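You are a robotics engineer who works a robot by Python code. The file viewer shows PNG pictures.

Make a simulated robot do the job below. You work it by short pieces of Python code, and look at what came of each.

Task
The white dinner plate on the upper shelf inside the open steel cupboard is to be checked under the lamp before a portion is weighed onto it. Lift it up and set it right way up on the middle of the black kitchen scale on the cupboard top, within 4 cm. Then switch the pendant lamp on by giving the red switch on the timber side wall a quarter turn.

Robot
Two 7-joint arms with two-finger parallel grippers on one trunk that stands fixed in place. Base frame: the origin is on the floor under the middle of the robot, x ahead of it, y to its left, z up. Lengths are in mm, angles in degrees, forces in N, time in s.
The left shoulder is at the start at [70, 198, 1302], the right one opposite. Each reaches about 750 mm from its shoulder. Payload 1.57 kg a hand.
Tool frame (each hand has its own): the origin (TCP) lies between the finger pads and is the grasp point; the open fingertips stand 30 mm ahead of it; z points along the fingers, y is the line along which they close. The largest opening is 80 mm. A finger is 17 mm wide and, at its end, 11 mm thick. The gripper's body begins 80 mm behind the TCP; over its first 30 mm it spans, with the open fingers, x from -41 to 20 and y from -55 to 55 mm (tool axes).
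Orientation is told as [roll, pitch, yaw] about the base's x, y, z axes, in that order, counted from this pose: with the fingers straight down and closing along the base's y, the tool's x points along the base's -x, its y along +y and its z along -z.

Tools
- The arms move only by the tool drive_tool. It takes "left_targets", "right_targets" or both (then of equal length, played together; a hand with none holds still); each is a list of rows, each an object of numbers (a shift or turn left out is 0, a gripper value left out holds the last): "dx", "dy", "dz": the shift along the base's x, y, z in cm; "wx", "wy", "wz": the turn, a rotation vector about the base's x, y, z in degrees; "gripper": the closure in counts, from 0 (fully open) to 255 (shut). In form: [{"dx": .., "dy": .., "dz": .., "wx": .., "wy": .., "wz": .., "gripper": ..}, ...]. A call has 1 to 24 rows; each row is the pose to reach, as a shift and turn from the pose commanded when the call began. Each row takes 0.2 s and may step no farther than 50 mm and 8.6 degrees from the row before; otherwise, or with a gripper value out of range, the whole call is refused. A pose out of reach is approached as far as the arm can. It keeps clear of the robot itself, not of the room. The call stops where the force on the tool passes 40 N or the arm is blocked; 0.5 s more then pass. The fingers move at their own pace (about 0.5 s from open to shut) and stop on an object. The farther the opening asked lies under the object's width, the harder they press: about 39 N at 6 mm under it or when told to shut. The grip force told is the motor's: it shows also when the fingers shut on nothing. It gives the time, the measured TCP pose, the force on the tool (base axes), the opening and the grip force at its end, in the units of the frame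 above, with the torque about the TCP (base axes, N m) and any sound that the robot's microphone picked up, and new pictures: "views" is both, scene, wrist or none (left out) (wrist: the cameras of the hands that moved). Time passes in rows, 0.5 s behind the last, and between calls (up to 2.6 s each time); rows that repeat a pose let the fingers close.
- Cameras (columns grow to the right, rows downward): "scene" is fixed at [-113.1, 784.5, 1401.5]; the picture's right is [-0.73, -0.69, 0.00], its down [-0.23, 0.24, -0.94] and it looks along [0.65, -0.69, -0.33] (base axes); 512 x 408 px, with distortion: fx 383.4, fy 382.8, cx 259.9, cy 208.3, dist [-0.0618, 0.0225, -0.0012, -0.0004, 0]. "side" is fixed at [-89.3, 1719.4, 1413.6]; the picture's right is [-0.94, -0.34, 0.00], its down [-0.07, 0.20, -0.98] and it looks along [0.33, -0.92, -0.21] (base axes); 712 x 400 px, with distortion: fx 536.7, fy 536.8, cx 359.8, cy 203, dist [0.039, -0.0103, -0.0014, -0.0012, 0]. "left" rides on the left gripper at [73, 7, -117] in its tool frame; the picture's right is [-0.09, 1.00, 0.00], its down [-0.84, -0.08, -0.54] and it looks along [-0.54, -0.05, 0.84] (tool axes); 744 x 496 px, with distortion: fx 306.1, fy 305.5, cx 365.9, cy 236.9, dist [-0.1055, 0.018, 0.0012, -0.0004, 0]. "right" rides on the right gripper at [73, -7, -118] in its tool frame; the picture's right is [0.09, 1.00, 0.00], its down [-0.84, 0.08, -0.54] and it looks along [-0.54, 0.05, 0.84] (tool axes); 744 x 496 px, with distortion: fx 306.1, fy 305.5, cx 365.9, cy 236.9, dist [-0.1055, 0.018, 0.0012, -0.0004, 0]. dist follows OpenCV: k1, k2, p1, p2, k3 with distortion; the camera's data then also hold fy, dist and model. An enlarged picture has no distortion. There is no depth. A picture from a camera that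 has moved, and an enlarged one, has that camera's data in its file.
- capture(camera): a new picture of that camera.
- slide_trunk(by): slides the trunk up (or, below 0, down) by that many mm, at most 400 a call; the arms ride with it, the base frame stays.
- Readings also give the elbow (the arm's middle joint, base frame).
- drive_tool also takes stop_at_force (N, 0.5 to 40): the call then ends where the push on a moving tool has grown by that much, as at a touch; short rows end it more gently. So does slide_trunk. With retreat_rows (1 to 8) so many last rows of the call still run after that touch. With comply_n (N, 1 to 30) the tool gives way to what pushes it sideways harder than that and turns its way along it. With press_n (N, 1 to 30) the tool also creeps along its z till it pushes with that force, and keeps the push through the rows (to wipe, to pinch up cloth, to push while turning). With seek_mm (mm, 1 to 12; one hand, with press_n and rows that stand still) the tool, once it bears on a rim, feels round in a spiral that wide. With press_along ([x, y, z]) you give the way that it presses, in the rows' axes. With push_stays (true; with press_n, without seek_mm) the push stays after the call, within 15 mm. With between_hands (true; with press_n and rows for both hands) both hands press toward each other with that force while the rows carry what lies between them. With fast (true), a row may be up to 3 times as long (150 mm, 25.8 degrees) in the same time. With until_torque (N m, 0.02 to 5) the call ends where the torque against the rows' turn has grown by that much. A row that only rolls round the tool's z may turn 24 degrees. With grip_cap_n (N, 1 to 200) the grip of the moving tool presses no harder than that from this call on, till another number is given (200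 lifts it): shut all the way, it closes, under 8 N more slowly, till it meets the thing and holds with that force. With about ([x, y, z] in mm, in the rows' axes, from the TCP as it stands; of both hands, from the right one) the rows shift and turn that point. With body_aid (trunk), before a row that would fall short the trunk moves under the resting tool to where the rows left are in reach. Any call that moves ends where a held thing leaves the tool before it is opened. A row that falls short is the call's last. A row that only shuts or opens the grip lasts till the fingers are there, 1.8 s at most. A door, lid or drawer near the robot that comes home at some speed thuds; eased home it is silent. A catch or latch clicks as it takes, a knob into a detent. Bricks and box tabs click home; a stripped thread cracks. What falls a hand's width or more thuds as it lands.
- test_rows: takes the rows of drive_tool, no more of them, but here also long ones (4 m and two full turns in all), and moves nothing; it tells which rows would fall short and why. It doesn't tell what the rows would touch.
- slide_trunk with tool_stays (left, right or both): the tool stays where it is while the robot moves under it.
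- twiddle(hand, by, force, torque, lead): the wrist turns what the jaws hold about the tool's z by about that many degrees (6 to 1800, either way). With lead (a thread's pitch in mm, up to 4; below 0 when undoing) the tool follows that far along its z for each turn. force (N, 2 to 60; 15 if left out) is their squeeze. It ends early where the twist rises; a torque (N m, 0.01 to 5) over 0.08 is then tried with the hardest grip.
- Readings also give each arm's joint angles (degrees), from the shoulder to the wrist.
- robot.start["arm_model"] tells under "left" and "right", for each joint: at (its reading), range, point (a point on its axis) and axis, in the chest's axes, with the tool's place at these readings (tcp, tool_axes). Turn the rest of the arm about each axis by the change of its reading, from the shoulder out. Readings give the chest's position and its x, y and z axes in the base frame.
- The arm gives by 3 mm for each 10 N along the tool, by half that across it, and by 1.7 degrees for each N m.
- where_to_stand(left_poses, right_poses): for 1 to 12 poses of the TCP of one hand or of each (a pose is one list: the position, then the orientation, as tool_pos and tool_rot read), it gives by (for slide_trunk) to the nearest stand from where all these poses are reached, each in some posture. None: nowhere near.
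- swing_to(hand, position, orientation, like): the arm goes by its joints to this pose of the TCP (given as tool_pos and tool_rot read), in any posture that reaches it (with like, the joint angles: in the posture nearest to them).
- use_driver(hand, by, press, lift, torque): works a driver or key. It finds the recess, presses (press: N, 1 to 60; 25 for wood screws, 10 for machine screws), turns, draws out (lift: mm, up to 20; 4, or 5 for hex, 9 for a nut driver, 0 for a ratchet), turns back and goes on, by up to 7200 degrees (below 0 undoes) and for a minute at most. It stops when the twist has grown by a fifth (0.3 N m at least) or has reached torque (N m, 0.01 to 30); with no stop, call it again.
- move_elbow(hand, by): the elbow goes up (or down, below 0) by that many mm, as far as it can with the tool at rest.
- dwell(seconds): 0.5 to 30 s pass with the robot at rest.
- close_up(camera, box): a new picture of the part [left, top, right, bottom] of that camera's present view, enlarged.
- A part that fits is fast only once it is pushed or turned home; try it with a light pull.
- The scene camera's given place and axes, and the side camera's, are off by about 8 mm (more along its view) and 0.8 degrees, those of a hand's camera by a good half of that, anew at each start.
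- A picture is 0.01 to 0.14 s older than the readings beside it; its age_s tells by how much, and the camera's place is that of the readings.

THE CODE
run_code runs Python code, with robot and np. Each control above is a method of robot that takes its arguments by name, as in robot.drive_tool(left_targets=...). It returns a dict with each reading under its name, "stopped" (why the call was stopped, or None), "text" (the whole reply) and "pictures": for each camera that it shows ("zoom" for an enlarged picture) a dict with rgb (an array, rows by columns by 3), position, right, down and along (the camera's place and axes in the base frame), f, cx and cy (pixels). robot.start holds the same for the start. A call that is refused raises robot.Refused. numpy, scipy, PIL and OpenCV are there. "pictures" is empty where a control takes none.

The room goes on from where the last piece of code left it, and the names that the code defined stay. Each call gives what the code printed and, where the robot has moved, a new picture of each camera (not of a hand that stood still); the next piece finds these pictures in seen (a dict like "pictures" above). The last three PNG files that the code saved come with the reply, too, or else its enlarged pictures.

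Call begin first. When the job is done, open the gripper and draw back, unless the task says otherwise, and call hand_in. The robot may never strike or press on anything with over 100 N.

Request:
begin()

```text
The code runs in /workdir/runs/start0.
time_s: 0.0
left_tool_pos: [347.7, 177.5, 1361.1]
left_tool_rot: [0.0, 0.1, 0.1]
left_ft_force: [-0.4, -1.3, -0.4]
left_moment: [0.03, -0.04, -0.03]
left_opening: 80.0
left_gripper_force: 0.2
left_joint angles: [-9.6, 139.5, 35.9, 93.5, -39.0, 101.1, -150.4]
left_elbow: [124.7, 347.4, 1497.0]
right_tool_pos: [312.5, -114.0, 1423.3]
right_tool_rot: [0.0, -0.1, -0.1]
right_ft_force: [0.1, 0.2, 0.0]
right_moment: [0.0, -0.02, 0.01]
right_opening: 79.7
right_gripper_force: 0.2
right_joint angles: [154.6, 36.4, -111.3, 83.3, -41.1, 115.2, -131.6]
right_elbow: [172.7, -322.7, 1491.0]
trunk travel left (down, up): [-875.0, 65.0]
chest position: [2.5, 0.2, 1301.4]
chest axes: [[1.0, -0.0002, -0.0019], [0.0002, 1.0, -0.0002], [0.0019, 0.0002, 1.0]]
at 0 s; pictures: scene, right, left, side
```

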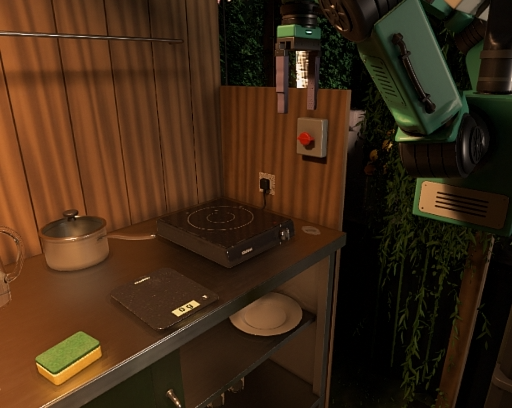

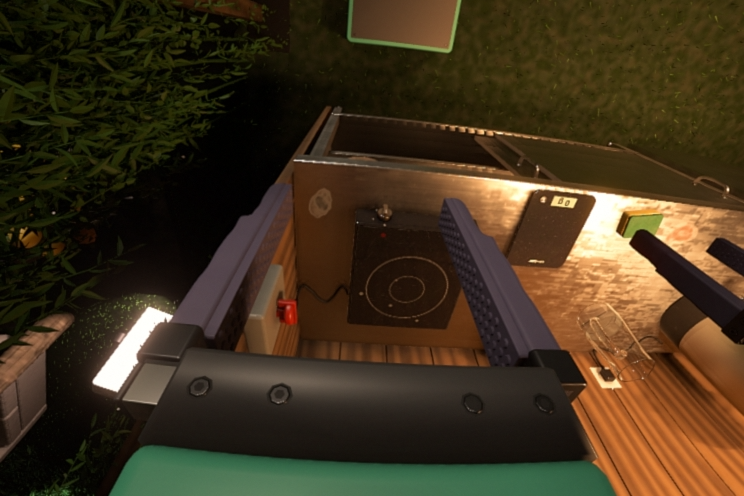

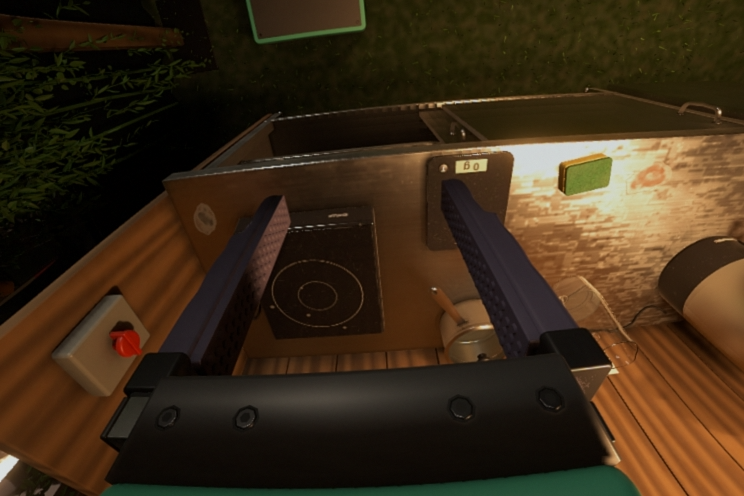

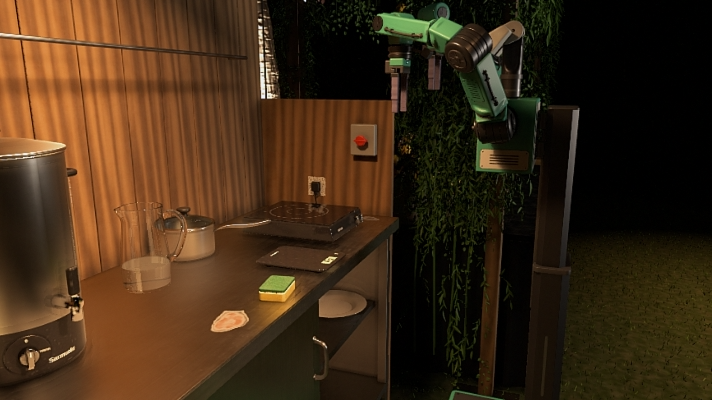

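```python
import json
for k,v in robot.start.items():
    if k not in ('pictures','text'): print(k, v)
for c,p in robot.start['pictures'].items():
    print(c,{k:(v if k!='rgb' else v.shape) for k,v in p.items()})
r=robot.close_up(camera='scene',box=[180,240,350,375])
r=robot.close_up(camera='side',box=[240,210,420,400])
r=robot.close_up(camera='scene',box=[280,105,345,170])
```

```text
stopped None
time_s 0.0
left_tool_pos [347.7, 177.5, 1361.1]
left_tool_rot [0.0, 0.1, 0.1]
left_ft_force [-0.4, -1.3, -0.4]
left_moment [0.03, -0.04, -0.03]
left_opening 80.0
left_gripper_force 0.2
left_joint angles [-9.6, 139.5, 35.9, 93.5, -39.0, 101.1, -150.4]
left_elbow [124.7, 347.4, 1497.0]
right_tool_pos [312.5, -114.0, 1423.3]
right_tool_rot [0.0, -0.1, -0.1]
right_ft_force [0.1, 0.2, 0.0]
right_moment [0.0, -0.02, 0.01]
right_opening 79.7
right_gripper_force 0.2
right_joint angles [154.6, 36.4, -111.3, 83.3, -41.1, 115.2, -131.6]
right_elbow [172.7, -322.7, 1491.0]
trunk travel left (down, up) [-875.0, 65.0]
chest position [2.5, 0.2, 1301.4]
chest axes [[1.0, -0.0002, -0.0019], [0.0002, 1.0, -0.0002], [0.0019, 0.0002, 1.0]]
arm_model {'left': {'at': [-9.64, 139.52, 35.93, 93.51, -38.95, 101.12, -150.37], 'range': [[-66.0, 170.0], [-23.0, 147.0], [-147.0, 147.0], [2.0, 144.0], [-164.0, 164.0], [-115.0, 115.0], [-172.0, 172.0]], 'point': [[67.6, 133.3, 0.5], [67.6, 198.1, 0.5], [77.0, 246.7, 56.7], [123.0, 347.9, 194.6], [205.7, 320.8, 233.6], [342.6, 176.8, 271.4], [342.8, 176.8, 216.4]], 'axis': [[0.0, -1.0, -0.0002], [0.9862, 0.0, -0.1657], [-0.126, -0.6491, -0.7502], [0.4916, 0.616, -0.6155], [-0.8523, 0.4853, -0.1951], [0.4946, 0.8691, 0.0014], [-0.0027, 0.0, 1.0]], 'slides': [False, False, False, False, False, False, False], 'tcp': [343.2, 176.8, 61.4], 'tool_axes': [[-1.0,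 0.0003, -0.0027], [0.0003, 1.0, 0.0], [0.0027, 0.0, -1.0]]}, 'right': {'at': [154.62, 36.37, -111.27, 83.32, -41.06, 115.18, -131.63], 'range': [[-66.0, 170.0], [-23.0, 147.0], [-147.0, 147.0], [2.0, 144.0], [-164.0, 164.0], [-115.0, 115.0], [-172.0, 172.0]], 'point': [[67.6, -133.8, 0.4], [67.6, -198.6, 0.4], [93.3, -243.1, 55.0], [169.1, -326.0, 191.9], [231.5, -283.1, 249.8], [305.0, -113.8, 332.6], [305.2, -113.8, 277.6]], 'axis': [[0.0, -1.0, -0.0002], [0.9043, 0.0001, -0.4269], [0.3437, -0.5932, 0.728], [-0.7509, 0.292, 0.5924], [0.6001, 0.6762, 0.4274], [-0.7473, 0.6644, -0.002], [0.0029, 0.0002, -1.0]], 'slides': [False, False, False, False, False, False, False], 'tcp': [305.6, -113.7, 122.6], 'tool_axes': [[-1.0, 0.0002, -0.0029], [0.0002, 1.0, 0.0002], [0.0029, 0.0002, -1.0]]}}
scene {'position': array([-113.1,  784.5, 1401.5]), 'right': array([-0.7262, -0.6875,  0.    ]), 'down': array([-0.2278,  0.2407, -0.9435]), 'along': array([ 0.6487, -0.6851, -0.3314]), 'f': 383.4, 'cx': 259.9, 'cy': 208.3, 'fy': 382.8, 'dist': array([-0.0618,  0.0225, -0.0012, -0.0004,  0.    ]), 'model': 'radial', 'age_s': 0.102, 'rgb': (408, 512, 3)}
right {'position': array([ 238.9, -120.5, 1540.2]), 'right': array([-9.120e-02,  9.958e-01,  4.000e-04]), 'down': array([0.8372, 0.0765, 0.5416]), 'along': array([ 0.5393,  0.0497, -0.8406]), 'f': 306.1, 'cx': 365.9, 'cy': 236.9, 'fy': 305.5, 'dist': array([-0.1055,  0.018 ,  0.0012, -0.0004,  0.    ]), 'model': 'radial', 'age_s': 0.123, 'rgb': (496, 744, 3)}
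left {'position': array([ 274.7,  182.9, 1478.6]), 'right': array([ 0.0914,  0.9958, -0.0015]), 'down': array([ 0.8373, -0.0762,  0.5413]), 'along': array([ 0.539 , -0.0508, -0.8408]), 'f': 306.1, 'cx': 365.9, 'cy': 236.9, 'fy': 305.5, 'dist': array([-0.1055,  0.018 ,  0.0012, -0.0004,  0.    ]), 'model': 'radial', 'age_s': 0.123, 'rgb': (496, 744, 3)}
side {'position': array([ -89.3, 1719.4, 1413.6]), 'right': array([-0.9402, -0.3406,  0.    ]), 'down': array([-0.0723,  0.1996, -0.9772]), 'along': array([ 0.3329, -0.9188, -0.2123]), 'f': 536.7, 'cx': 359.8, 'cy': 203.0, 'fy': 536.8, 'dist': array([ 0.039 , -0.0103, -0.0014, -0.0012,  0.    ]), 'model': 'radial', 'age_s': 0.116, 'rgb': (400, 712, 3)}
at 0 s; pictures: 002_zoom.png, 003_zoom.png, 004_zoom.png
```

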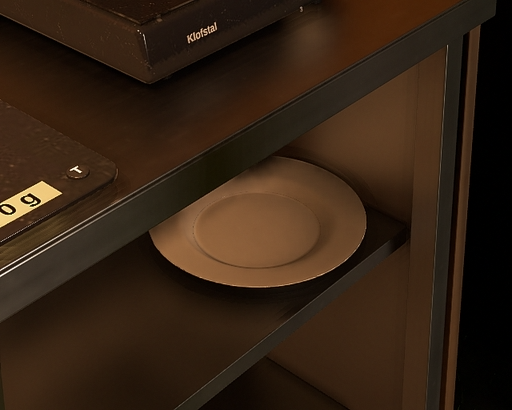

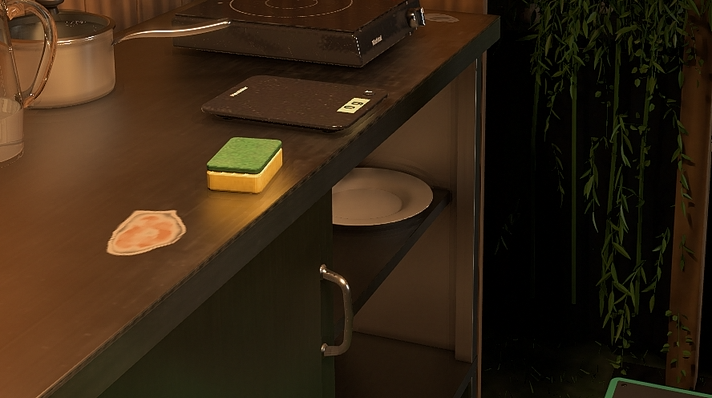

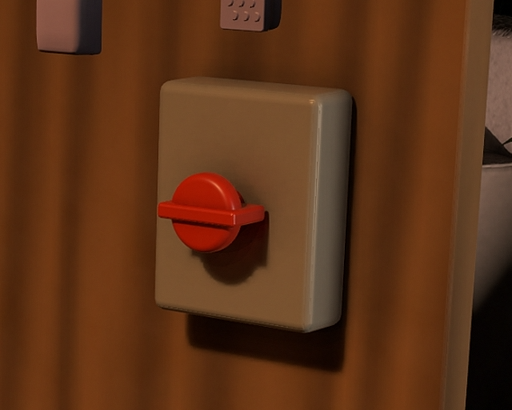

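```python
import cv2
from scipy.spatial.transform import Rotation as Rot
from PIL import Image
np.set_printoptions(precision=1,suppress=True,linewidth=150)
S0=robot.start['pictures']
def ray(p,uv):
    K=np.array([[p['f'],0,p['cx']],[0,p.get('fy',p['f']),p['cy']],[0,0,1.]])
    d=p.get('dist',None)
    if d is None: d=np.zeros(5)
    x=cv2.undistortPointsIter(np.array([[uv]],float),K,np.array(d,float),None,None,(3,100,1e-10))[0,0]
    v=x[0]*np.array(p['right'])+x[1]*np.array(p['down'])+np.array(p['along'])
    return np.array(p['position'],float),v/np.linalg.norm(v)
def proj(p,X):
    X=np.atleast_2d(np.array(X,float))-p['position']
    c=np.stack([X@p['right'],X@p['down'],X@p['along']],1)
    K=np.array([[p['f'],0,p['cx']],[0,p.get('fy',p['f']),p['cy']],[0,0,1.]])
    d=p.get('dist',None)
    if d is None: d=np.zeros(5)
    return cv2.projectPoints(c,np.zeros(3),np.zeros(3),K,np.array(d,float))[0][:,0]
def tri(*obs):
    A=np.zeros((3,3));b=np.zeros(3);R=[]
    for p,uv in obs:
        o,v=ray(p,uv);M=np.eye(3)-np.outer(v,v);A+=M;b+=M@o;R.append((o,M))
    X=np.linalg.solve(A,b)
    return X,np.array([np.linalg.norm(M@(X-o)) for o,M in R])
def onpl(p,uv,ax,val):
    o,v=ray(p,uv);return o+v*(val-o[ax])/v[ax]
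sc,sd,L0,R0=S0['scene'],S0['side'],S0['left'],S0['right']
print('corner',tri((sc,(346,233)),(sd,(398,218)),(L0,(164,180)),(R0,(294,158))))
print('switch',tri((sc,(305,139)),(sd,(360,142)),(L0,(126,345)),(R0,(292,313))))
print('scale disp',tri((sc,(186,308)),(sd,(329,260)),(L0,(471,166)),(R0,(564,202))))
print('sponge',tri((sc,(69,350)),(sd,(277,283)),(L0,(588,176)),(R0,(643,225))))
print('hob',tri((sc,(220,217)),(sd,(300,211)),(L0,(318,296)),(R0,(407,289))))
Z={}
Z['l1']=robot.close_up(camera='left',box=[400,120,560,270])['pictures']['zoom']
Z['r1']=robot.close_up(camera='right',box=[280,90,620,280])['pictures']['zoom']
Z['s1']=robot.close_up(camera='scene',box=[95,245,235,350])['pictures']['zoom']
```

```text
corner (array([ 465. , -251.1,  909.9]), array([10.9,  0.5,  4.5,  7.1]))
switch (array([ 609.6, -203.1, 1207.3]), array([11.5,  3.1,  7.5,  3.7]))
scale disp (array([494.2, 369.7, 921.3]), array([7.8, 6.1, 6.6, 2. ]))
sponge (array([527.6, 610.6, 931. ]), array([6.8, 8.4, 7.1, 2.2]))
hob (array([753.5,  33.5, 972.1]), array([14. ,  6.7,  5.9,  5.2]))
at 0 s; pictures: 005_zoom.png, 006_zoom.png, 007_zoom.png
```

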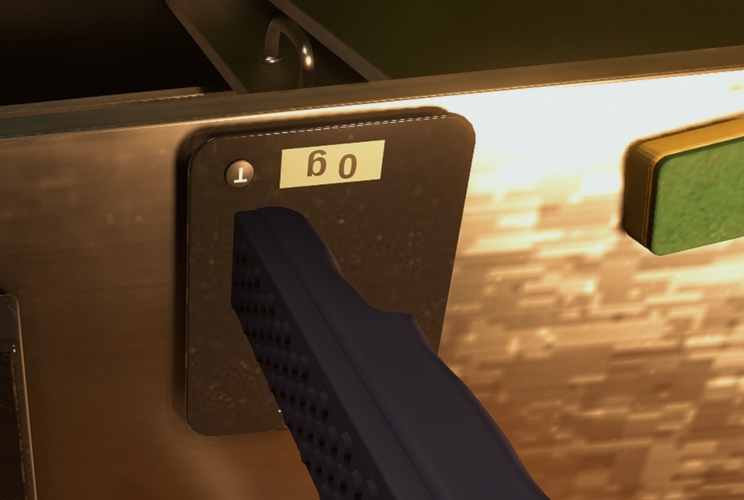

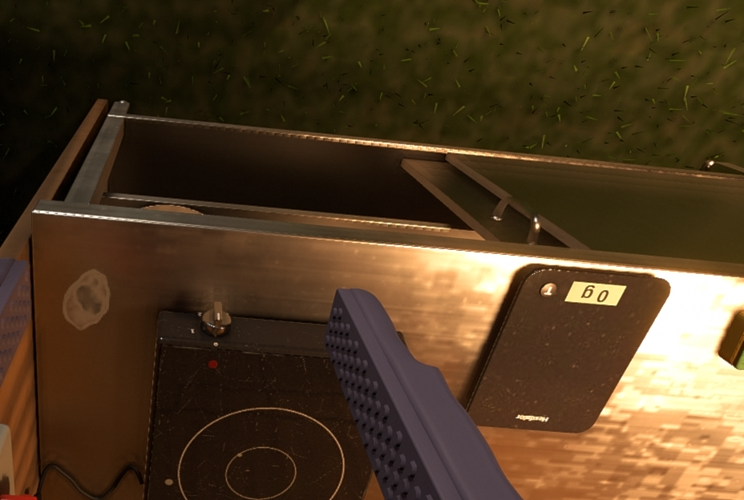

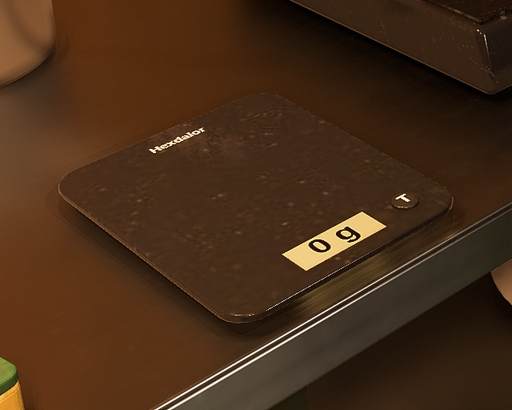

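```python
Z['ps']=robot.close_up(camera='scene',box=[220,275,325,358])['pictures']['zoom']
Z['pd']=robot.close_up(camera='side',box=[285,275,392,335])['pictures']['zoom']
def save(p,name,gain=1.0,gam=1.0):
    a=p['rgb'] if isinstance(p,dict) else p
    a=np.clip(255*((a/255.*gain)**gam),0,255).astype(np.uint8)
    Image.fromarray(a).save(name)
save(Z['ps'],'a.png',1.3,0.7);save(Z['pd'],'b.png',1.3,0.7)
save(cv2.resize(sc['rgb'],None,fx=2,fy=2,interpolation=cv2.INTER_CUBIC),'c.png',1.2,0.55)
```

```text
at 0 s; pictures: a.png, b.png, c.png
```

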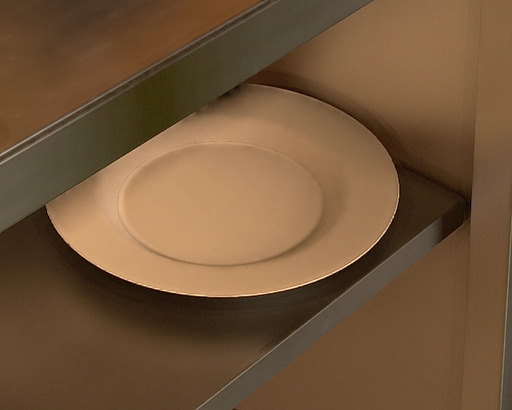

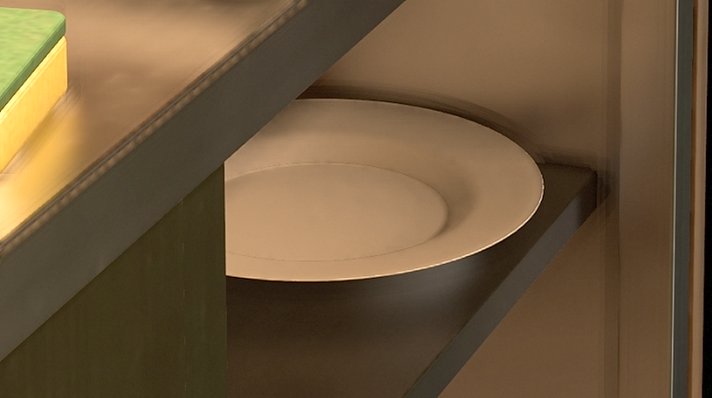

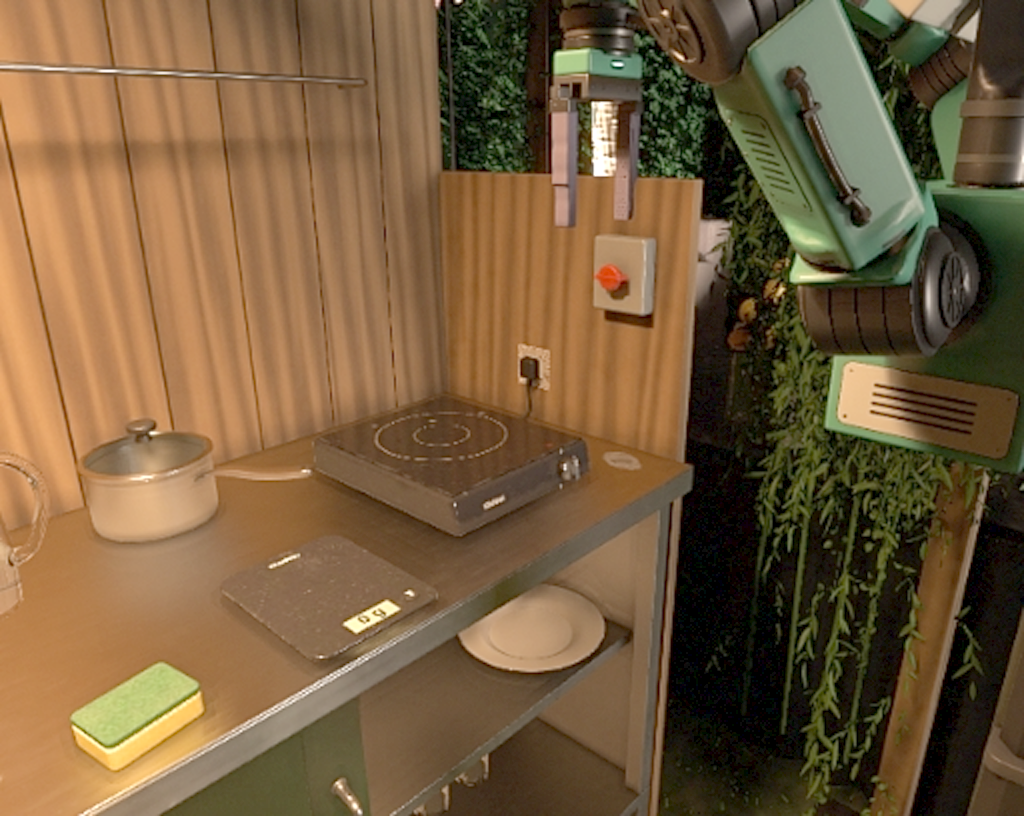

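```python
from scipy.optimize import least_squares
ps=[(46,207),(70,248),(130,282),(220,296),(300,286),(365,252),(399,195),(385,148),(340,109),(290,91),(250,84)]
pd=[(305,98),(400,103),(480,124),(530,155),(544,190),(520,229),(450,261),(380,276),(320,281),(230,277)]
def fitcirc(obs,x0):
    def res(x):
        out=[]
        for p,pts in obs:
            for uv in pts:
                o,v=ray(p,uv)
                X=o+v*(x[2]-o[2])/v[2]
                out.append((np.linalg.norm(X[:2]-x[:2])-x[3]))
        return out
    s=least_squares(res,x0);return s.x,np.array(s.fun)
print(fitcirc([(Z['ps'],ps),(Z['pd'],pd)],[600,-50,650,120]))
print('shelf corner',tri((Z['ps'],(464,201)),(Z['pd'],(596,171))))
for z in (600,620,640):
    print(z,onpl(Z['ps'],(464,201),2,z),onpl(Z['ps'],(200,406),2,z),onpl(Z['pd'],(596,171),2,z),onpl(Z['pd'],(405,396),2,z))
```

```text
(array([678.8, -81.2, 593.2, 134.8]), array([-2.5, -0. ,  0. , -1.4, -1.4, -3.5, -3.2, -2.2,  0.4,  0. ,  0.2,  1.2,  1.4,  0.4,  0.8,  1.6,  3.3,  1.9,  1.4,  1. ,  0.6]))
shelf corner (array([ 546.7, -207.7,  572. ]), array([2., 2.]))
600 [ 526.9 -175.8  600. ] [521.1 109.6 600. ] [ 523.1 -140.6  600. ] [522.  168.9 600. ]
620 [ 510.9 -151.8  620. ] [505.3 126.4 620. ] [508.  -94.9 620. ] [507. 207. 620.]
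640 [ 495.  -127.9  640. ] [489.4 143.3 640. ] [493.  -49.2 640. ] [491.9 245.1 640. ]
at 0 s; pictures: none, as the robot has not moved
```

```python
print('T',tri((Z['l1'],(240,174)),(Z['r1'],(548,290)),(Z['s1'],(404,198))))
print('disp c',tri((Z['l1'],(332,164)),(Z['r1'],(595,294)),(Z['s1'],(334,241))))
print('logo',tri((Z['r1'],(533,418)),(Z['s1'],(177,140))))
for nm,p,pts in [('s1',Z['s1'],[(50,186),(268,88),(462,198),(236,325)]),('r1',Z['r1'],[(522,264),(675,276),(590,434),(463,425)]),('l1',Z['l1'],[(190,137),(478,111),(188,437)])]:
    P=np.array([onpl(p,uv,2,920) for uv in pts]);print(nm,P,P.mean(0))
print('top edge',[onpl(Z['r1'],uv,2,905) for uv in [(33,211),(400,246),(740,272)]],[onpl(Z['l1'],uv,2,905) for uv in [(0,137),(740,68)]])
AM=robot.start['arm_model']
def fk(hand,q,chest=(2.5,0.2,1301.4)):
    m=AM[hand];R=np.eye(3);t=np.zeros(3);pts=[]
    for i in range(7):
        p=np.array(m['point'][i]);a=np.array(m['axis'][i]);a=a/np.linalg.norm(a)
        pts.append(R@p+t)
        Ri=Rot.from_rotvec(a*np.radians(q[i]-m['at'][i])).as_matrix()
        t=t+R@(p-Ri@p);R=R@Ri
    tcp=R@np.array(m['tcp'])+t
    Rt=R@np.array(m['tool_axes']).T
    return np.array(pts)+chest,tcp+chest,Rt
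print(fk('left',robot.start['left_joint angles']))
R_0=np.diag([-1.,1,-1])
def rpy2R(rpy): return Rot.from_euler('xyz',rpy,degrees=True).as_matrix()@R_0
def R2rpy(R): return Rot.from_matrix(R@R_0.T).as_euler('xyz',degrees=True)
def handR(yaw,down,cam='left'):
    # fingers along heading yaw, pitched down; closing in the vertical plane
    y,d=np.radians(yaw),np.radians(down)
    z=np.array([np.cos(y)*np.cos(d),np.sin(y)*np.cos(d),-np.sin(d)])
    x=np.array([-np.sin(y),np.cos(y),0.])*(1 if cam=='left' else -1)
    return np.stack([x,np.cross(z,x),z],1)
for cam in ('left','right'):
  for yaw in (0,-20):
    rp=R2rpy(handR(yaw,15,cam)); print(cam,yaw,rp)
    print(robot.where_to_stand(left_poses=[[550,-70,590,*rp],[400,-70,600,*rp]])['text'])
```

```text
T (array([497. , 316.4, 917.5]), array([6.5, 1.5, 5.1]))
disp c (array([497.1, 372.6, 913.8]), array([6.4, 2.9, 3.7]))
logo (array([676.9, 377.3, 914.3]), array([1.3, 1.3]))
s1 [[677.2 468.9 920. ]
 [688.9 295.8 920. ]
 [472.8 294.8 920. ]
 [466.9 464.2 920. ]] [576.4 380.9 920. ]
r1 [[469.7 275.2 920. ]
 [468.1 447.9 920. ]
 [689.9 455.4 920. ]
 [690.5 286.9 920. ]] [579.6 366.3 920. ]
l1 [[465.  280.8 920. ]
 [464.8 447.3 920. ]
 [683.5 283.3 920. ]] [537.8 337.1 920. ]
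top edge [array([ 464.2, -253.6,  905. ]), array([467. , 143.8, 905. ]), array([462.4, 531.5, 905. ])] [array([459.7, 168.6, 905. ]), array([458.2, 601.8, 905. ])]
(array([[  70.1,  133.5, 1301.9],
       [  70.1,  198.3, 1301.9],
       [  79.5,  246.9, 1358.1],
       [ 125.4,  348.2, 1496. ],
       [ 208.1,  321.1, 1535. ],
       [ 345. ,  177.2, 1572.9],
       [ 345.3,  177.2, 1517.9]]), array([ 345.9,  177.3, 1362.9]), array([[-1.,  0.,  0.],
       [ 0.,  1.,  0.],
       [-0.,  0., -1.]]))
left 0 [ 75.   0. -90.]
by: -500.0
left -20 [  75.    0. -110.]
by: -400.0
right 0 [-75.   0.  90.]
by: -400.0
right -20 [-75.   0.  70.]
by: -400.0
at 0 s; pictures: scene, side
```

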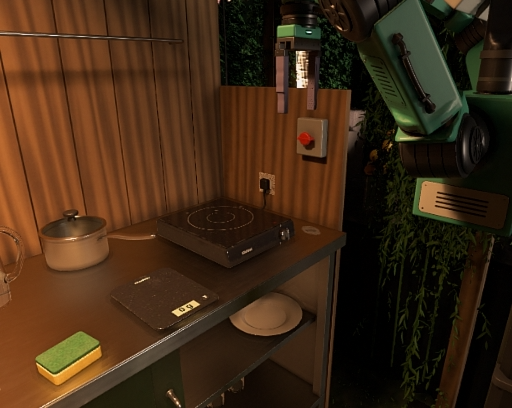

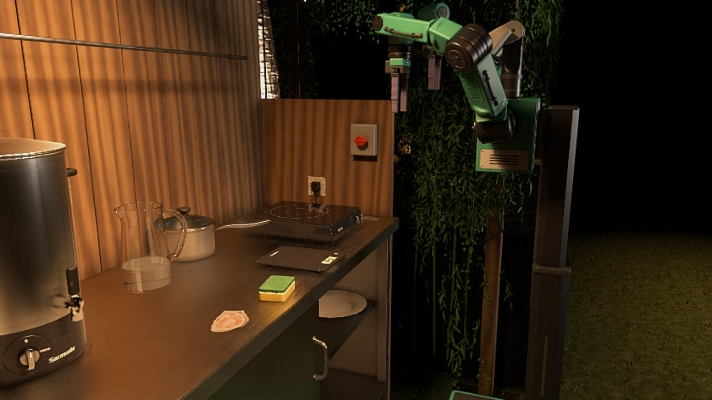

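```python
def ik(hand,pos,R,q0,cz,wq=0.02):
    rg=np.array(AM[hand]['range']);lo,hi=rg[:,0]+1,rg[:,1]-1
    mid=(lo+hi)/2;half=(hi-lo)/2
    q0=np.clip(q0,lo+.1,hi-.1)
    def res(q):
        _,t,Rt=fk(hand,q,(2.5,0.2,cz))
        return np.r_[t-pos,Rot.from_matrix(Rt@R.T).as_rotvec()*300,wq*(q-q0),1.5*((q-mid)/half)**3]
    s=least_squares(res,q0,bounds=(lo,hi),max_nfev=60)
    return s.x,np.linalg.norm(s.fun[:6])
rng=np.random.default_rng(0)
def iks(hand,pos,R,cz,n=12):
    rg=np.array(AM[hand]['range']);out=[]
    for i in range(n):
        q,e=ik(hand,np.array(pos,float),R,rng.uniform(rg[:,0],rg[:,1]),cz,0.0005)
        if e<2 and all(np.abs(q-o).max()>20 for o in out): out.append(q)
    return out
path=[([560,-75,590],-10,15),([450,-50,610],-15,15),([330,0,610],-35,15),([243,80,610],-60,15)]
for cam in ('left','right'):
    for cz in (900,):
        for q in iks('left',path[0][0],handR(*path[0][1:],cam),cz):
            print(cam,cz)
            for pos,yw,dn in path:
                q,e=ik('left',np.array(pos,float),handR(yw,dn,cam),q,cz)
                print('  ',q,round(e,1),fk('left',q,(2.5,.2,cz))[0][3])
            for pos,yw,dn in [([243,80,990],-60,15),([330,280,990],-30,15),([465,368,945],0,15)]:
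                q,e=ik('left',np.array(pos,float),handR(yw,dn,cam),q,cz+380)
                print('  ',q,round(e,1),fk('left',q,(2.5,.2,cz+380))[0][3])
```

```text
left 900
   [ 21.    0.5 -58.7  66.8 -61.9 -41.9   0.9] 0.0 [173.6 176.9 672.4]
   [  5.7  17.4 -64.   99.  -60.9 -49.1  -7.6] 0.0 [107.1 249.3 657.2]
   [ -3.3  52.3 -68.5 121.8 -75.8 -35.4  11.4] 0.0 [ 70.4 380.2 727. ]
   [   3.6   89.   -66.7  129.3 -138.7  -27.8   87.6] 0.0 [ 82.9 447.7 871.6]
   [   4.2   89.   -67.3  129.3 -138.7  -27.8   87.6] 0.0 [  82.9  447.7 1251.6]
   [   4.9  103.2  -72.2  111.6 -115.8  -51.7   93.6] 0.0 [  75.7  447.5 1312.6]
   [ 10.6  80.9 -65.4  90.8 -83.  -40.2  75.9] 0.0 [  93.3  441.  1219.3]
left 900
   [  91.8  -16.5 -140.4   74.3 -163.    66.  -134.1] 0.0 [305.3 110.6 886.9]
   [ 102.3  -16.6 -140.6  106.4 -163.    85.4 -124. ] 0.0 [303.7 110.1 929.8]
   [ 113.   -22.  -138.7  137.7 -163.    98.1 -115.6] 53.1 [285.   87.8 969.6]
   [ 109.   -22.  -134.1  143.  -163.    95.3 -130. ] 172.4 [288.3  86.3 955.5]
   [ 109.   -22.  -134.1  143.  -163.    95.3 -130. ] 172.4 [ 288.3   86.3 1335.4]
   [ 109.1  -22.  -146.   143.  -146.6  109.4 -102.5] 216.6 [ 291.    90.4 1333.1]
   [ 115.5   71.1 -146.   105.1 -163.    29.3 -171. ] 139.3 [ 166.2  429.7 1301.1]
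right 900
   [  5.4 -17.7 -28.3  65.7 -88.8 -22.9 171. ] 1.3 [116.7 110.  669.8]
   [-15.6  -1.6 -41.4  97.8 -74.1 -28.1 156.8] 0.0 [ 23.5 173.  654.8]
   [-43.2  19.2 -32.8 123.2 -59.3  -4.4 140.2] 0.0 [-77.4 266.2 708.7]
   [-65.   35.8  -1.6 127.1 -55.3  35.3 146.4] 0.1 [-102.1  343.7  789.3]
   [-65.   35.7  -1.6 127.1 -55.4  35.3 146.5] 0.0 [-102.3  343.5 1169.2]
   [-60.4  26.6  21.5 114.9 -40.3  36.7 152.7] 0.0 [-107.2  319.2 1149.6]
   [-28.2  24.1   7.1  98.2 -24.3   4.1 139.3] 0.0 [ -12.2  303.5 1067.6]
right 900
   [  54.3    9.8 -107.    71.9  -28.7  -61.8 -154. ] 0.0 [269.1 214.9 747.8]
   [  52.8   24.6 -113.2  102.7  -35.6  -75.8 -158.2] 0.0 [253.1 279.1 748.2]
   [  44.6   52.9 -118.1  122.5  -65.8  -57.7 -156. ] 0.0 [180.4 382.8 770.2]
   [  41.9   88.9 -105.3  129.1 -137.6  -28.3  -93.4] 0.1 [ 85.5 447.6 872.3]
   [  34.8   89.   -98.2  129.1 -137.8  -28.2  -93.1] 0.0 [  85.   447.6 1252.2]
   [  29.5  103.1  -92.7  112.2 -121.8  -47.1  -83.2] 0.0 [  54.3  447.9 1305.6]
   [  27.6   81.7  -84.5   90.8  -80.7  -42.5 -103.5] 0.0 [ 101.9  441.5 1225.5]
right 900
   [ 21.6   3.4 -47.7  86.7 140.4  44.5 -30. ] 0.0 [179.9 192.6 674.5]
   [  6.   19.7 -51.4 117.7 141.8  51.2 -34.2] 0.0 [112.9 262.2 661.2]
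   [ -3.3  54.8 -55.7 141.7 140.6  37.5 -21.8] 0.0 [ 76.5 389.3 737.2]
   [-65.   68.3   9.9 139.6 163.  -15.8 -40.7] 8.9 [  2.  432.2 838.5]
   [-65.   68.3   9.9 139.6 163.  -15.8 -40.7] 8.9 [   2.   432.2 1218.5]
   [-65.   29.7  37.2 132.6 125.8 -32.4   3.4] 0.0 [-109.6  336.6 1171.9]
   [-35.8  55.    7.9 111.8 137.3  13.4   6.9] 0.0 [  10.6  405.2 1150.7]
at 0 s; pictures: none, as the robot has not moved
```

```python
tgt=np.array([360,120,1100.]);Rg=handR(-20,15)
q,e=ik('left',tgt,Rg,np.array([0,60,-68,120,-75,-35,11.]),1301.4);print(q,e)
q0=np.array(robot.start['left_joint angles'])
for s in np.linspace(0,1,9):
    P,t,_=fk('left',q0+(q-q0)*s);print(t,P[3],P[5])
```

```text
[-39.8  72.7 -24.5 143.  -65.3 -41.5  14.5] 3.2908121376453523
[ 345.9  177.3 1362.9] [ 125.4  348.2 1496. ] [ 345.   177.2 1572.9]
[ 392.3  185.8 1295.1] [ 133.9  377.8 1465.9] [ 374.   221.6 1501.2]
[ 421.   186.  1227.1] [ 137.   403.  1431.6] [ 383.8  254.2 1422.2]
[ 432.3  176.5 1165.4] [ 134.1  423.1 1394.3] [ 374.4  272.8 1342.9]
[ 429.3  158.6 1117. ] [ 125.1  437.6 1355.8] [ 348.   276.6 1270.6]
[ 416.5  137.  1086.8] [ 110.   446.  1317.5] [ 308.8  266.8 1211.8]
[ 399.1  118.5 1076.2] [  89.4  448.1 1281.2] [ 262.1  246.2 1171.2]
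[ 380.5  110.9 1082.1] [  64.   443.8 1248.3] [ 214.   218.9 1151. ]
[ 361.1  120.  1097.5] [  35.   433.4 1220.1] [ 170.3  189.7 1150.7]
at 0 s; pictures: none, as the robot has not moved
```

```python
ST=dict(robot.start)
def upd(r,show=True):
    global ST
    ST.update({k:v for k,v in r.items() if k not in('pictures',)})
    if show:
        print('t',r.get('time_s'),'stopped',r.get('stopped'))
        for k in ('left_tool_pos','left_tool_rot','left_ft_force','left_moment','left_opening','left_gripper_force','left_joint angles','left_elbow','chest position'):
            if k in r: print(' ',k[5:] if k.startswith('left') else k,r[k],end=';')
        print()
        for k in r:
            if 'sound' in k or 'heard' in k: print(k,r[k])
    return r
tgt=np.array([380,160,1030.]);Rg=handR(-15,15)
q,e=ik('left',tgt,Rg,np.array([0,60,-68,120,-75,-35,11.]),1301.4);print(q,e)
for s in np.linspace(0,1,7):
    P,t,_=fk('left',q0+(q-q0)*s);print(t,P[3],P[5])
if e<1:
    r=robot.swing_to(hand='left',position=tgt.tolist(),orientation=R2rpy(Rg).tolist(),like=q.tolist());print(r['text']);upd(r,False)
```

```text
[ -2.3  78.5 -63.6 127.2 -71.8 -49.7  35.2] 0.010728886382790861
[ 345.9  177.3 1362.9] [ 125.4  348.2 1496. ] [ 345.   177.2 1572.9]
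[ 421.3  220.5 1288.4] [ 119.9  385.7 1461.8] [ 376.9  258.1 1490.2]
[ 466.2  254.9 1205.8] [ 112.7  415.8 1420.5] [ 380.4  314.5 1387.9]
[ 479.   263.8 1125.1] [ 104.5  436.7 1373.8] [ 357.2  335.7 1280.4]
[ 464.3  242.9 1061.9] [  95.9  447.3 1324.4] [ 312.2  319.7 1184.6]
[ 429.1  202.  1029.1] [  87.3  447.6 1274.8] [ 251.9  273.8 1116.1]
[ 380.  160. 1030.] [  79.5  438.2 1227.4] [ 184.1  212.4 1084.3]
time_s: 4.1
left_tool_pos: [380.3, 159.4, 1029.8]
left_tool_rot: [74.7, 0.1, -105.3]
left_ft_force: [0.3, 0.1, 0.1]
left_moment: [-0.03, 0.0, 0.0]
left_opening: 80.0
left_gripper_force: 0.0
left_joint angles: [-3.8, 78.8, -62.0, 127.7, -71.8, -49.5, 34.9]
left_elbow: [76.4, 441.6, 1227.4]
right_tool_pos: [312.3, -113.5, 1423.3]
right_tool_rot: [0.0, 0.0, -0.1]
right_ft_force: [0.1, 0.4, -0.4]
right_moment: [0.03, 0.0, -0.01]
right_opening: 79.7
right_gripper_force: 0.0
right_joint angles: [154.5, 36.2, -111.3, 83.1, -41.1, 115.3, -131.7]
right_elbow: [175.0, -322.5, 1492.1]
trunk travel left (down, up): [-875.0, 65.0]
chest position: [2.0, 0.5, 1300.9]
chest axes: [[1.0, 0.0, -0.0015], [0.0, 1.0, -0.0004], [0.0015, 0.0004, 1.0]]
at 4 s; pictures: scene, left, side
```

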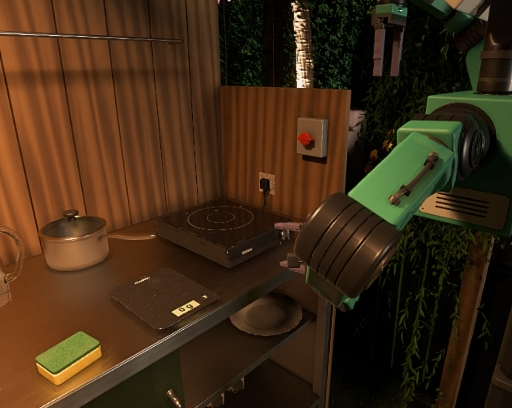

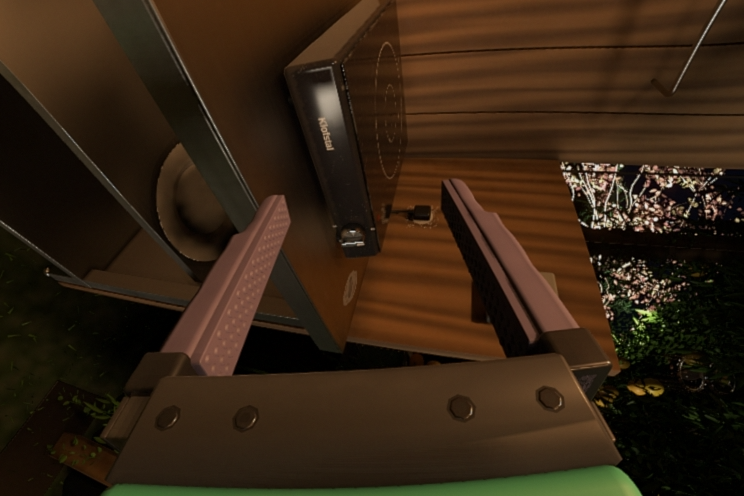

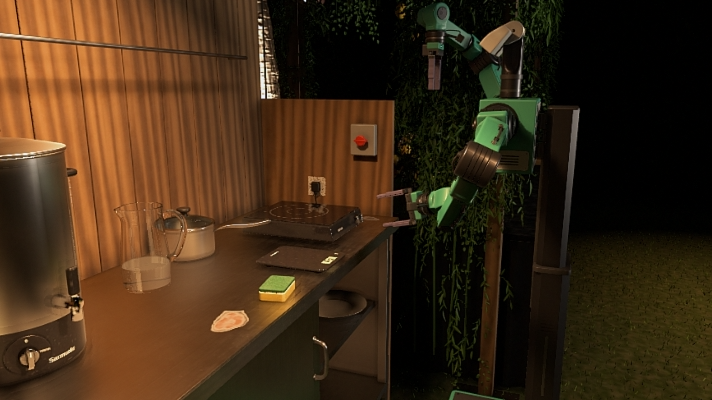

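```python
V={'v0':seen['left']}
r=upd(robot.slide_trunk(by=-330,stop_at_force=15))
```

```text
t 25.3 stopped None
  tool_pos [379.5, 161.1, 700.4];  tool_rot [74.7, 0.1, -105.3];  ft_force [-0.1, 0.2, -0.1];  moment [0.0, 0.0, 0.02];  opening 80.0;  gripper_force 0.1;  joint angles [-4.5, 78.4, -61.3, 127.2, -72.1, -49.2, 35.1];  elbow [81.1, 440.6, 899.3];  chest position [1.4, 0.0, 974.0];
at 25 s; pictures: scene, right, left, side
```

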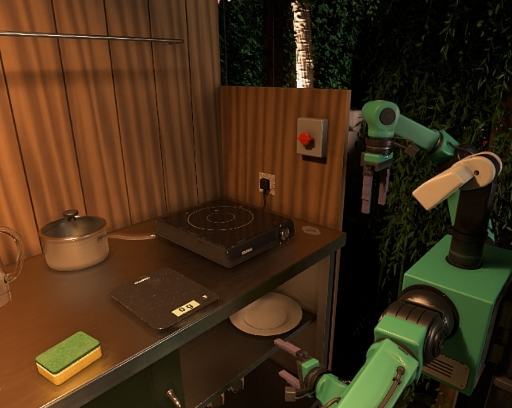

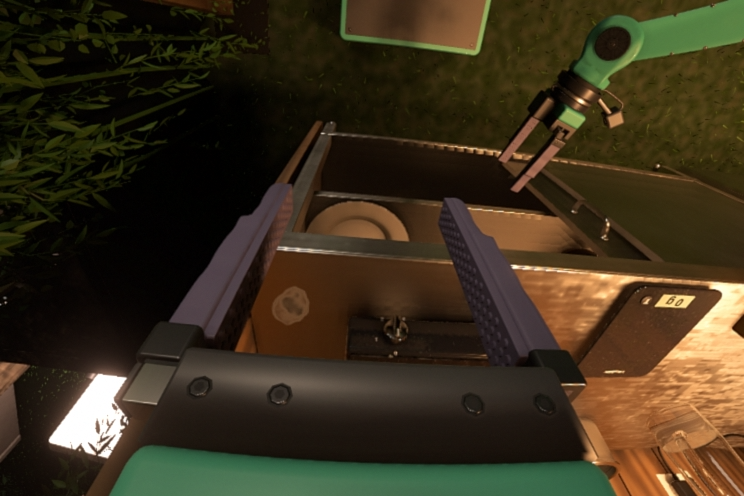

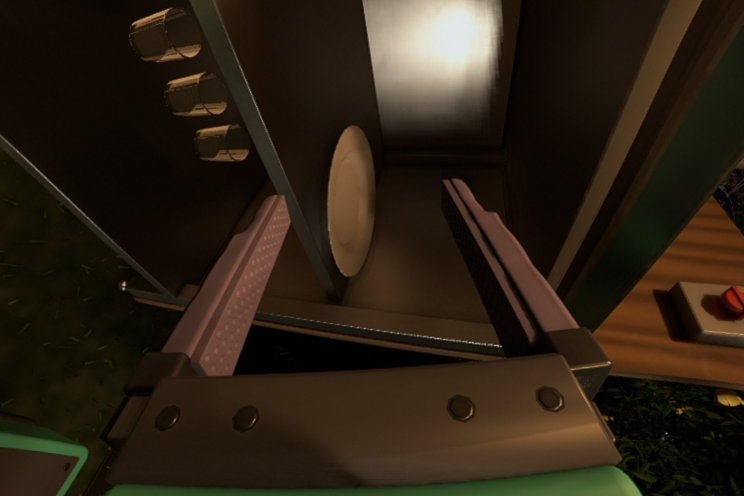

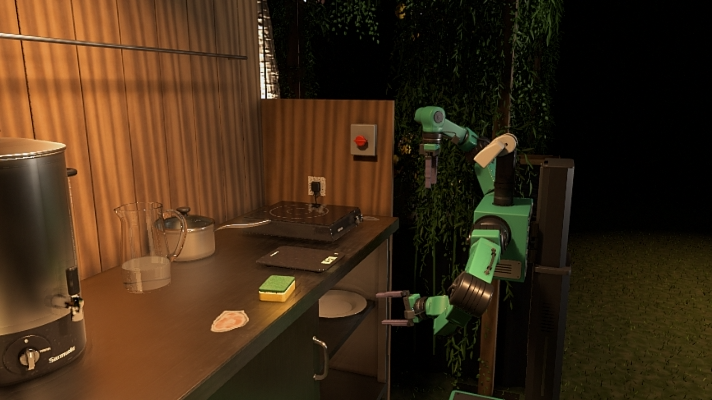

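```python
V['v1']=seen['left'];V['r1']=seen['right']
Z['p1']=robot.close_up(camera='left',box=[230,110,500,290])['pictures']['zoom']
Z['pr']=robot.close_up(camera='right',box=[290,170,430,263])['pictures']['zoom']
def cur(hand='left'):
    return np.array(ST[hand+'_tool_pos'],float),rpy2R(ST[hand+'_tool_rot'])
def mkrows(way,step=25,astep=4,hand='left',grip=None,hold=0,ease=False):
    p0,R0_=cur(hand);rows=[];pa,Ra=p0,R0_
    for pb,Rb in way:
        pb=np.array(pb,float);Rb=Ra if Rb is None else Rb
        rv=Rot.from_matrix(Rb@Ra.T).as_rotvec()
        n=max(1,int(np.ceil(max(np.linalg.norm(pb-pa)/step,np.degrees(np.linalg.norm(rv))/astep))))
        for i in range(1,n+1):
            s=i/n
            if ease: s=0.5*s+0.5*(1-np.cos(np.pi*s))/2
            p=pa+(pb-pa)*s;R=Rot.from_rotvec(rv*s).as_matrix()@Ra
            w=np.degrees(Rot.from_matrix(R@R0_.T).as_rotvec());d=(p-p0)/10
            row=dict(dx=d[0],dy=d[1],dz=d[2],wx=w[0],wy=w[1],wz=w[2])
            row={k:float(v) for k,v in row.items()}
            if grip is not None: row['gripper']=grip
            rows.append(row)
        pa,Ra=pb,Rb
    return rows+[rows[-1]]*hold
def go(way,step=25,astep=4,grip=None,hold=0,ease=False,show=True,**kw):
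    rows=mkrows(way,step,astep,'left',grip,hold,ease)
    assert len(rows)<=24,len(rows)
    return upd(robot.drive_tool(left_targets=rows,**kw),show)
r=upd(robot.slide_trunk(by=-70))
print(robot.test_rows(left_targets=mkrows([([440,-30,600],handR(-5,10))]))['text'])
r=go([([440,-30,600],handR(-5,10))],step=20)
Z['p2']=robot.close_up(camera='left',box=[230,20,560,240])['pictures']['zoom']
save(Z['p1'],'a.png',1.3,0.7);save(Z['pr'],'b.png',1.3,0.7);save(Z['p2'],'c.png',1.3,0.7)
```

```text
t 26.7 stopped None
  tool_pos [379.1, 159.2, 631.0];  tool_rot [74.7, 0.1, -105.3];  ft_force [0.0, -0.1, 0.1];  moment [0.01, -0.02, 0.04];  opening 80.0;  gripper_force 0.1;  joint angles [-4.1, 79.1, -61.7, 128.0, -71.7, -49.6, 34.9];  elbow [80.0, 439.1, 828.6];  chest position [0.8, 0.9, 900.1];
every row is in reach
t 29.8 stopped None
  tool_pos [440.7, -27.5, 599.7];  tool_rot [80.4, -0.1, -94.7];  ft_force [1.0, 0.9, -0.2];  moment [-0.01, 0.03, 0.0];  opening 80.0;  gripper_force 0.0;  joint angles [8.6, 17.7, -70.5, 93.0, -70.4, -62.4, 7.1];  elbow [117.2, 247.5, 659.4];  chest position [2.2, -0.3, 900.5];
at 30 s; pictures: scene, right, left, side, a.png, b.png, c.png
```

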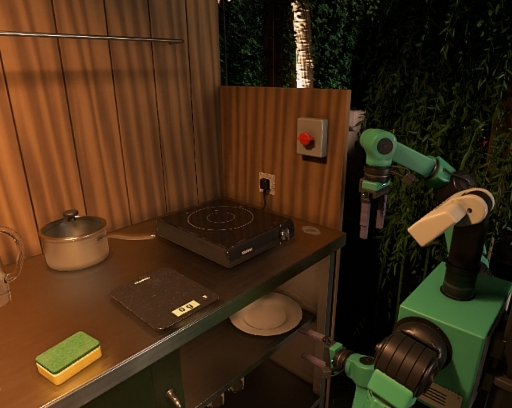

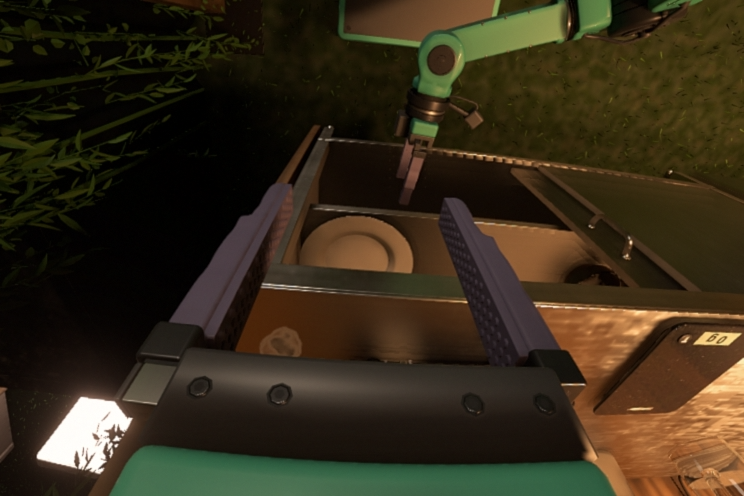

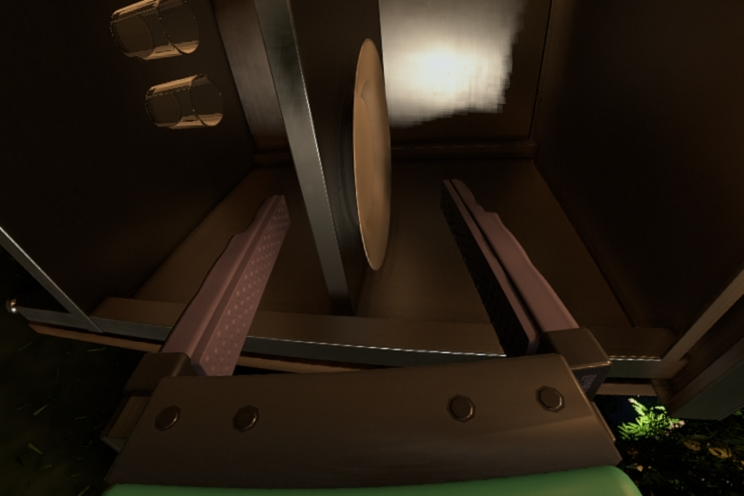

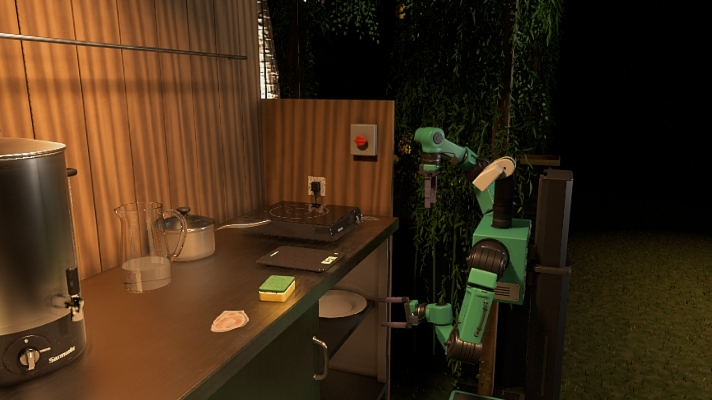

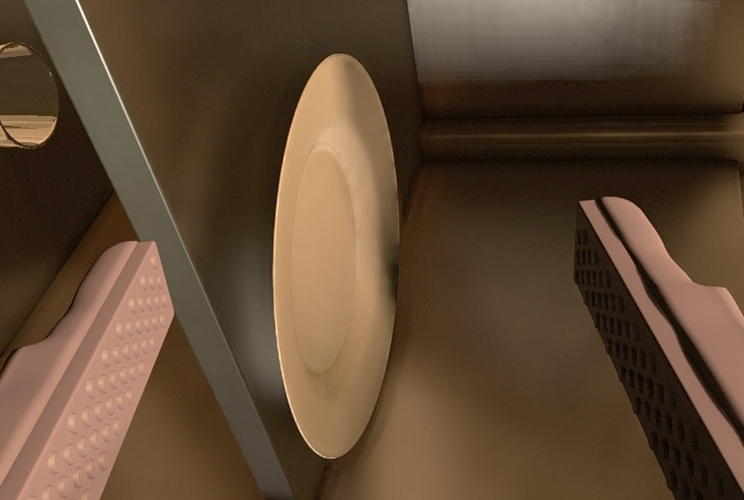

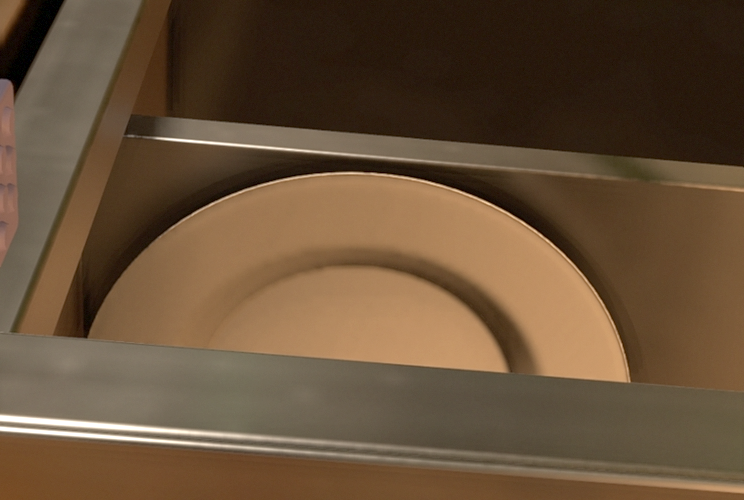

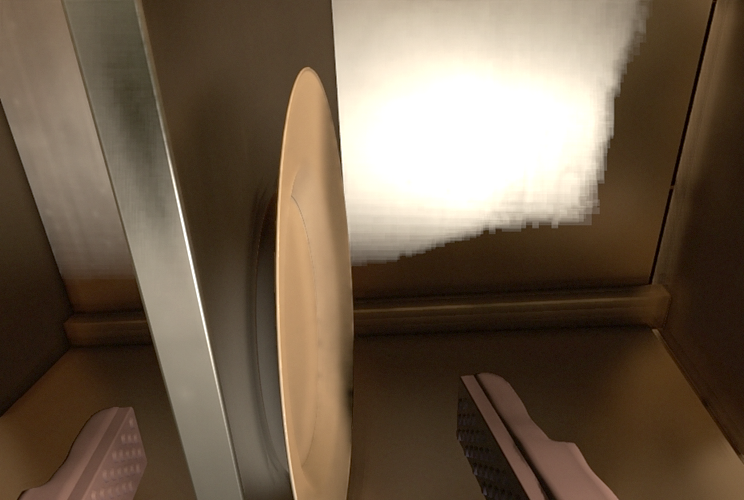

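```python
V['v2']=seen['left'];V['r2']=seen['right']
r=go([([475,-70,577],handR(0,0))],step=15,astep=3,hold=1,views='wrist')
V['v3']=r['pictures']['left']
Z['p3']=robot.close_up(camera='left',box=[230,10,560,230])['pictures']['zoom']
Z['p3b']=robot.close_up(camera='left',box=[280,10,445,120])['pictures']['zoom']
save(Z['p3'],'a.png',1.5,0.6);save(Z['p3b'],'b.png',1.5,0.6);print(V['v3']['position'])
```

```text
t 31.2 stopped None
  tool_pos [474.5, -72.6, 577.6];  tool_rot [90.0, 0.1, -89.9];  ft_force [0.9, 0.5, 0.2];  moment [-0.02, 0.03, -0.01];  opening 80.0;  gripper_force 0.0;  joint angles [17.0, 1.4, -73.2, 62.0, -82.3, -67.2, 25.3];  elbow [151.1, 176.1, 663.7];  chest position [2.2, -0.4, 900.5];
[358.6   2.  585.7]
at 31 s; pictures: scene, left, side, a.png, b.png
```

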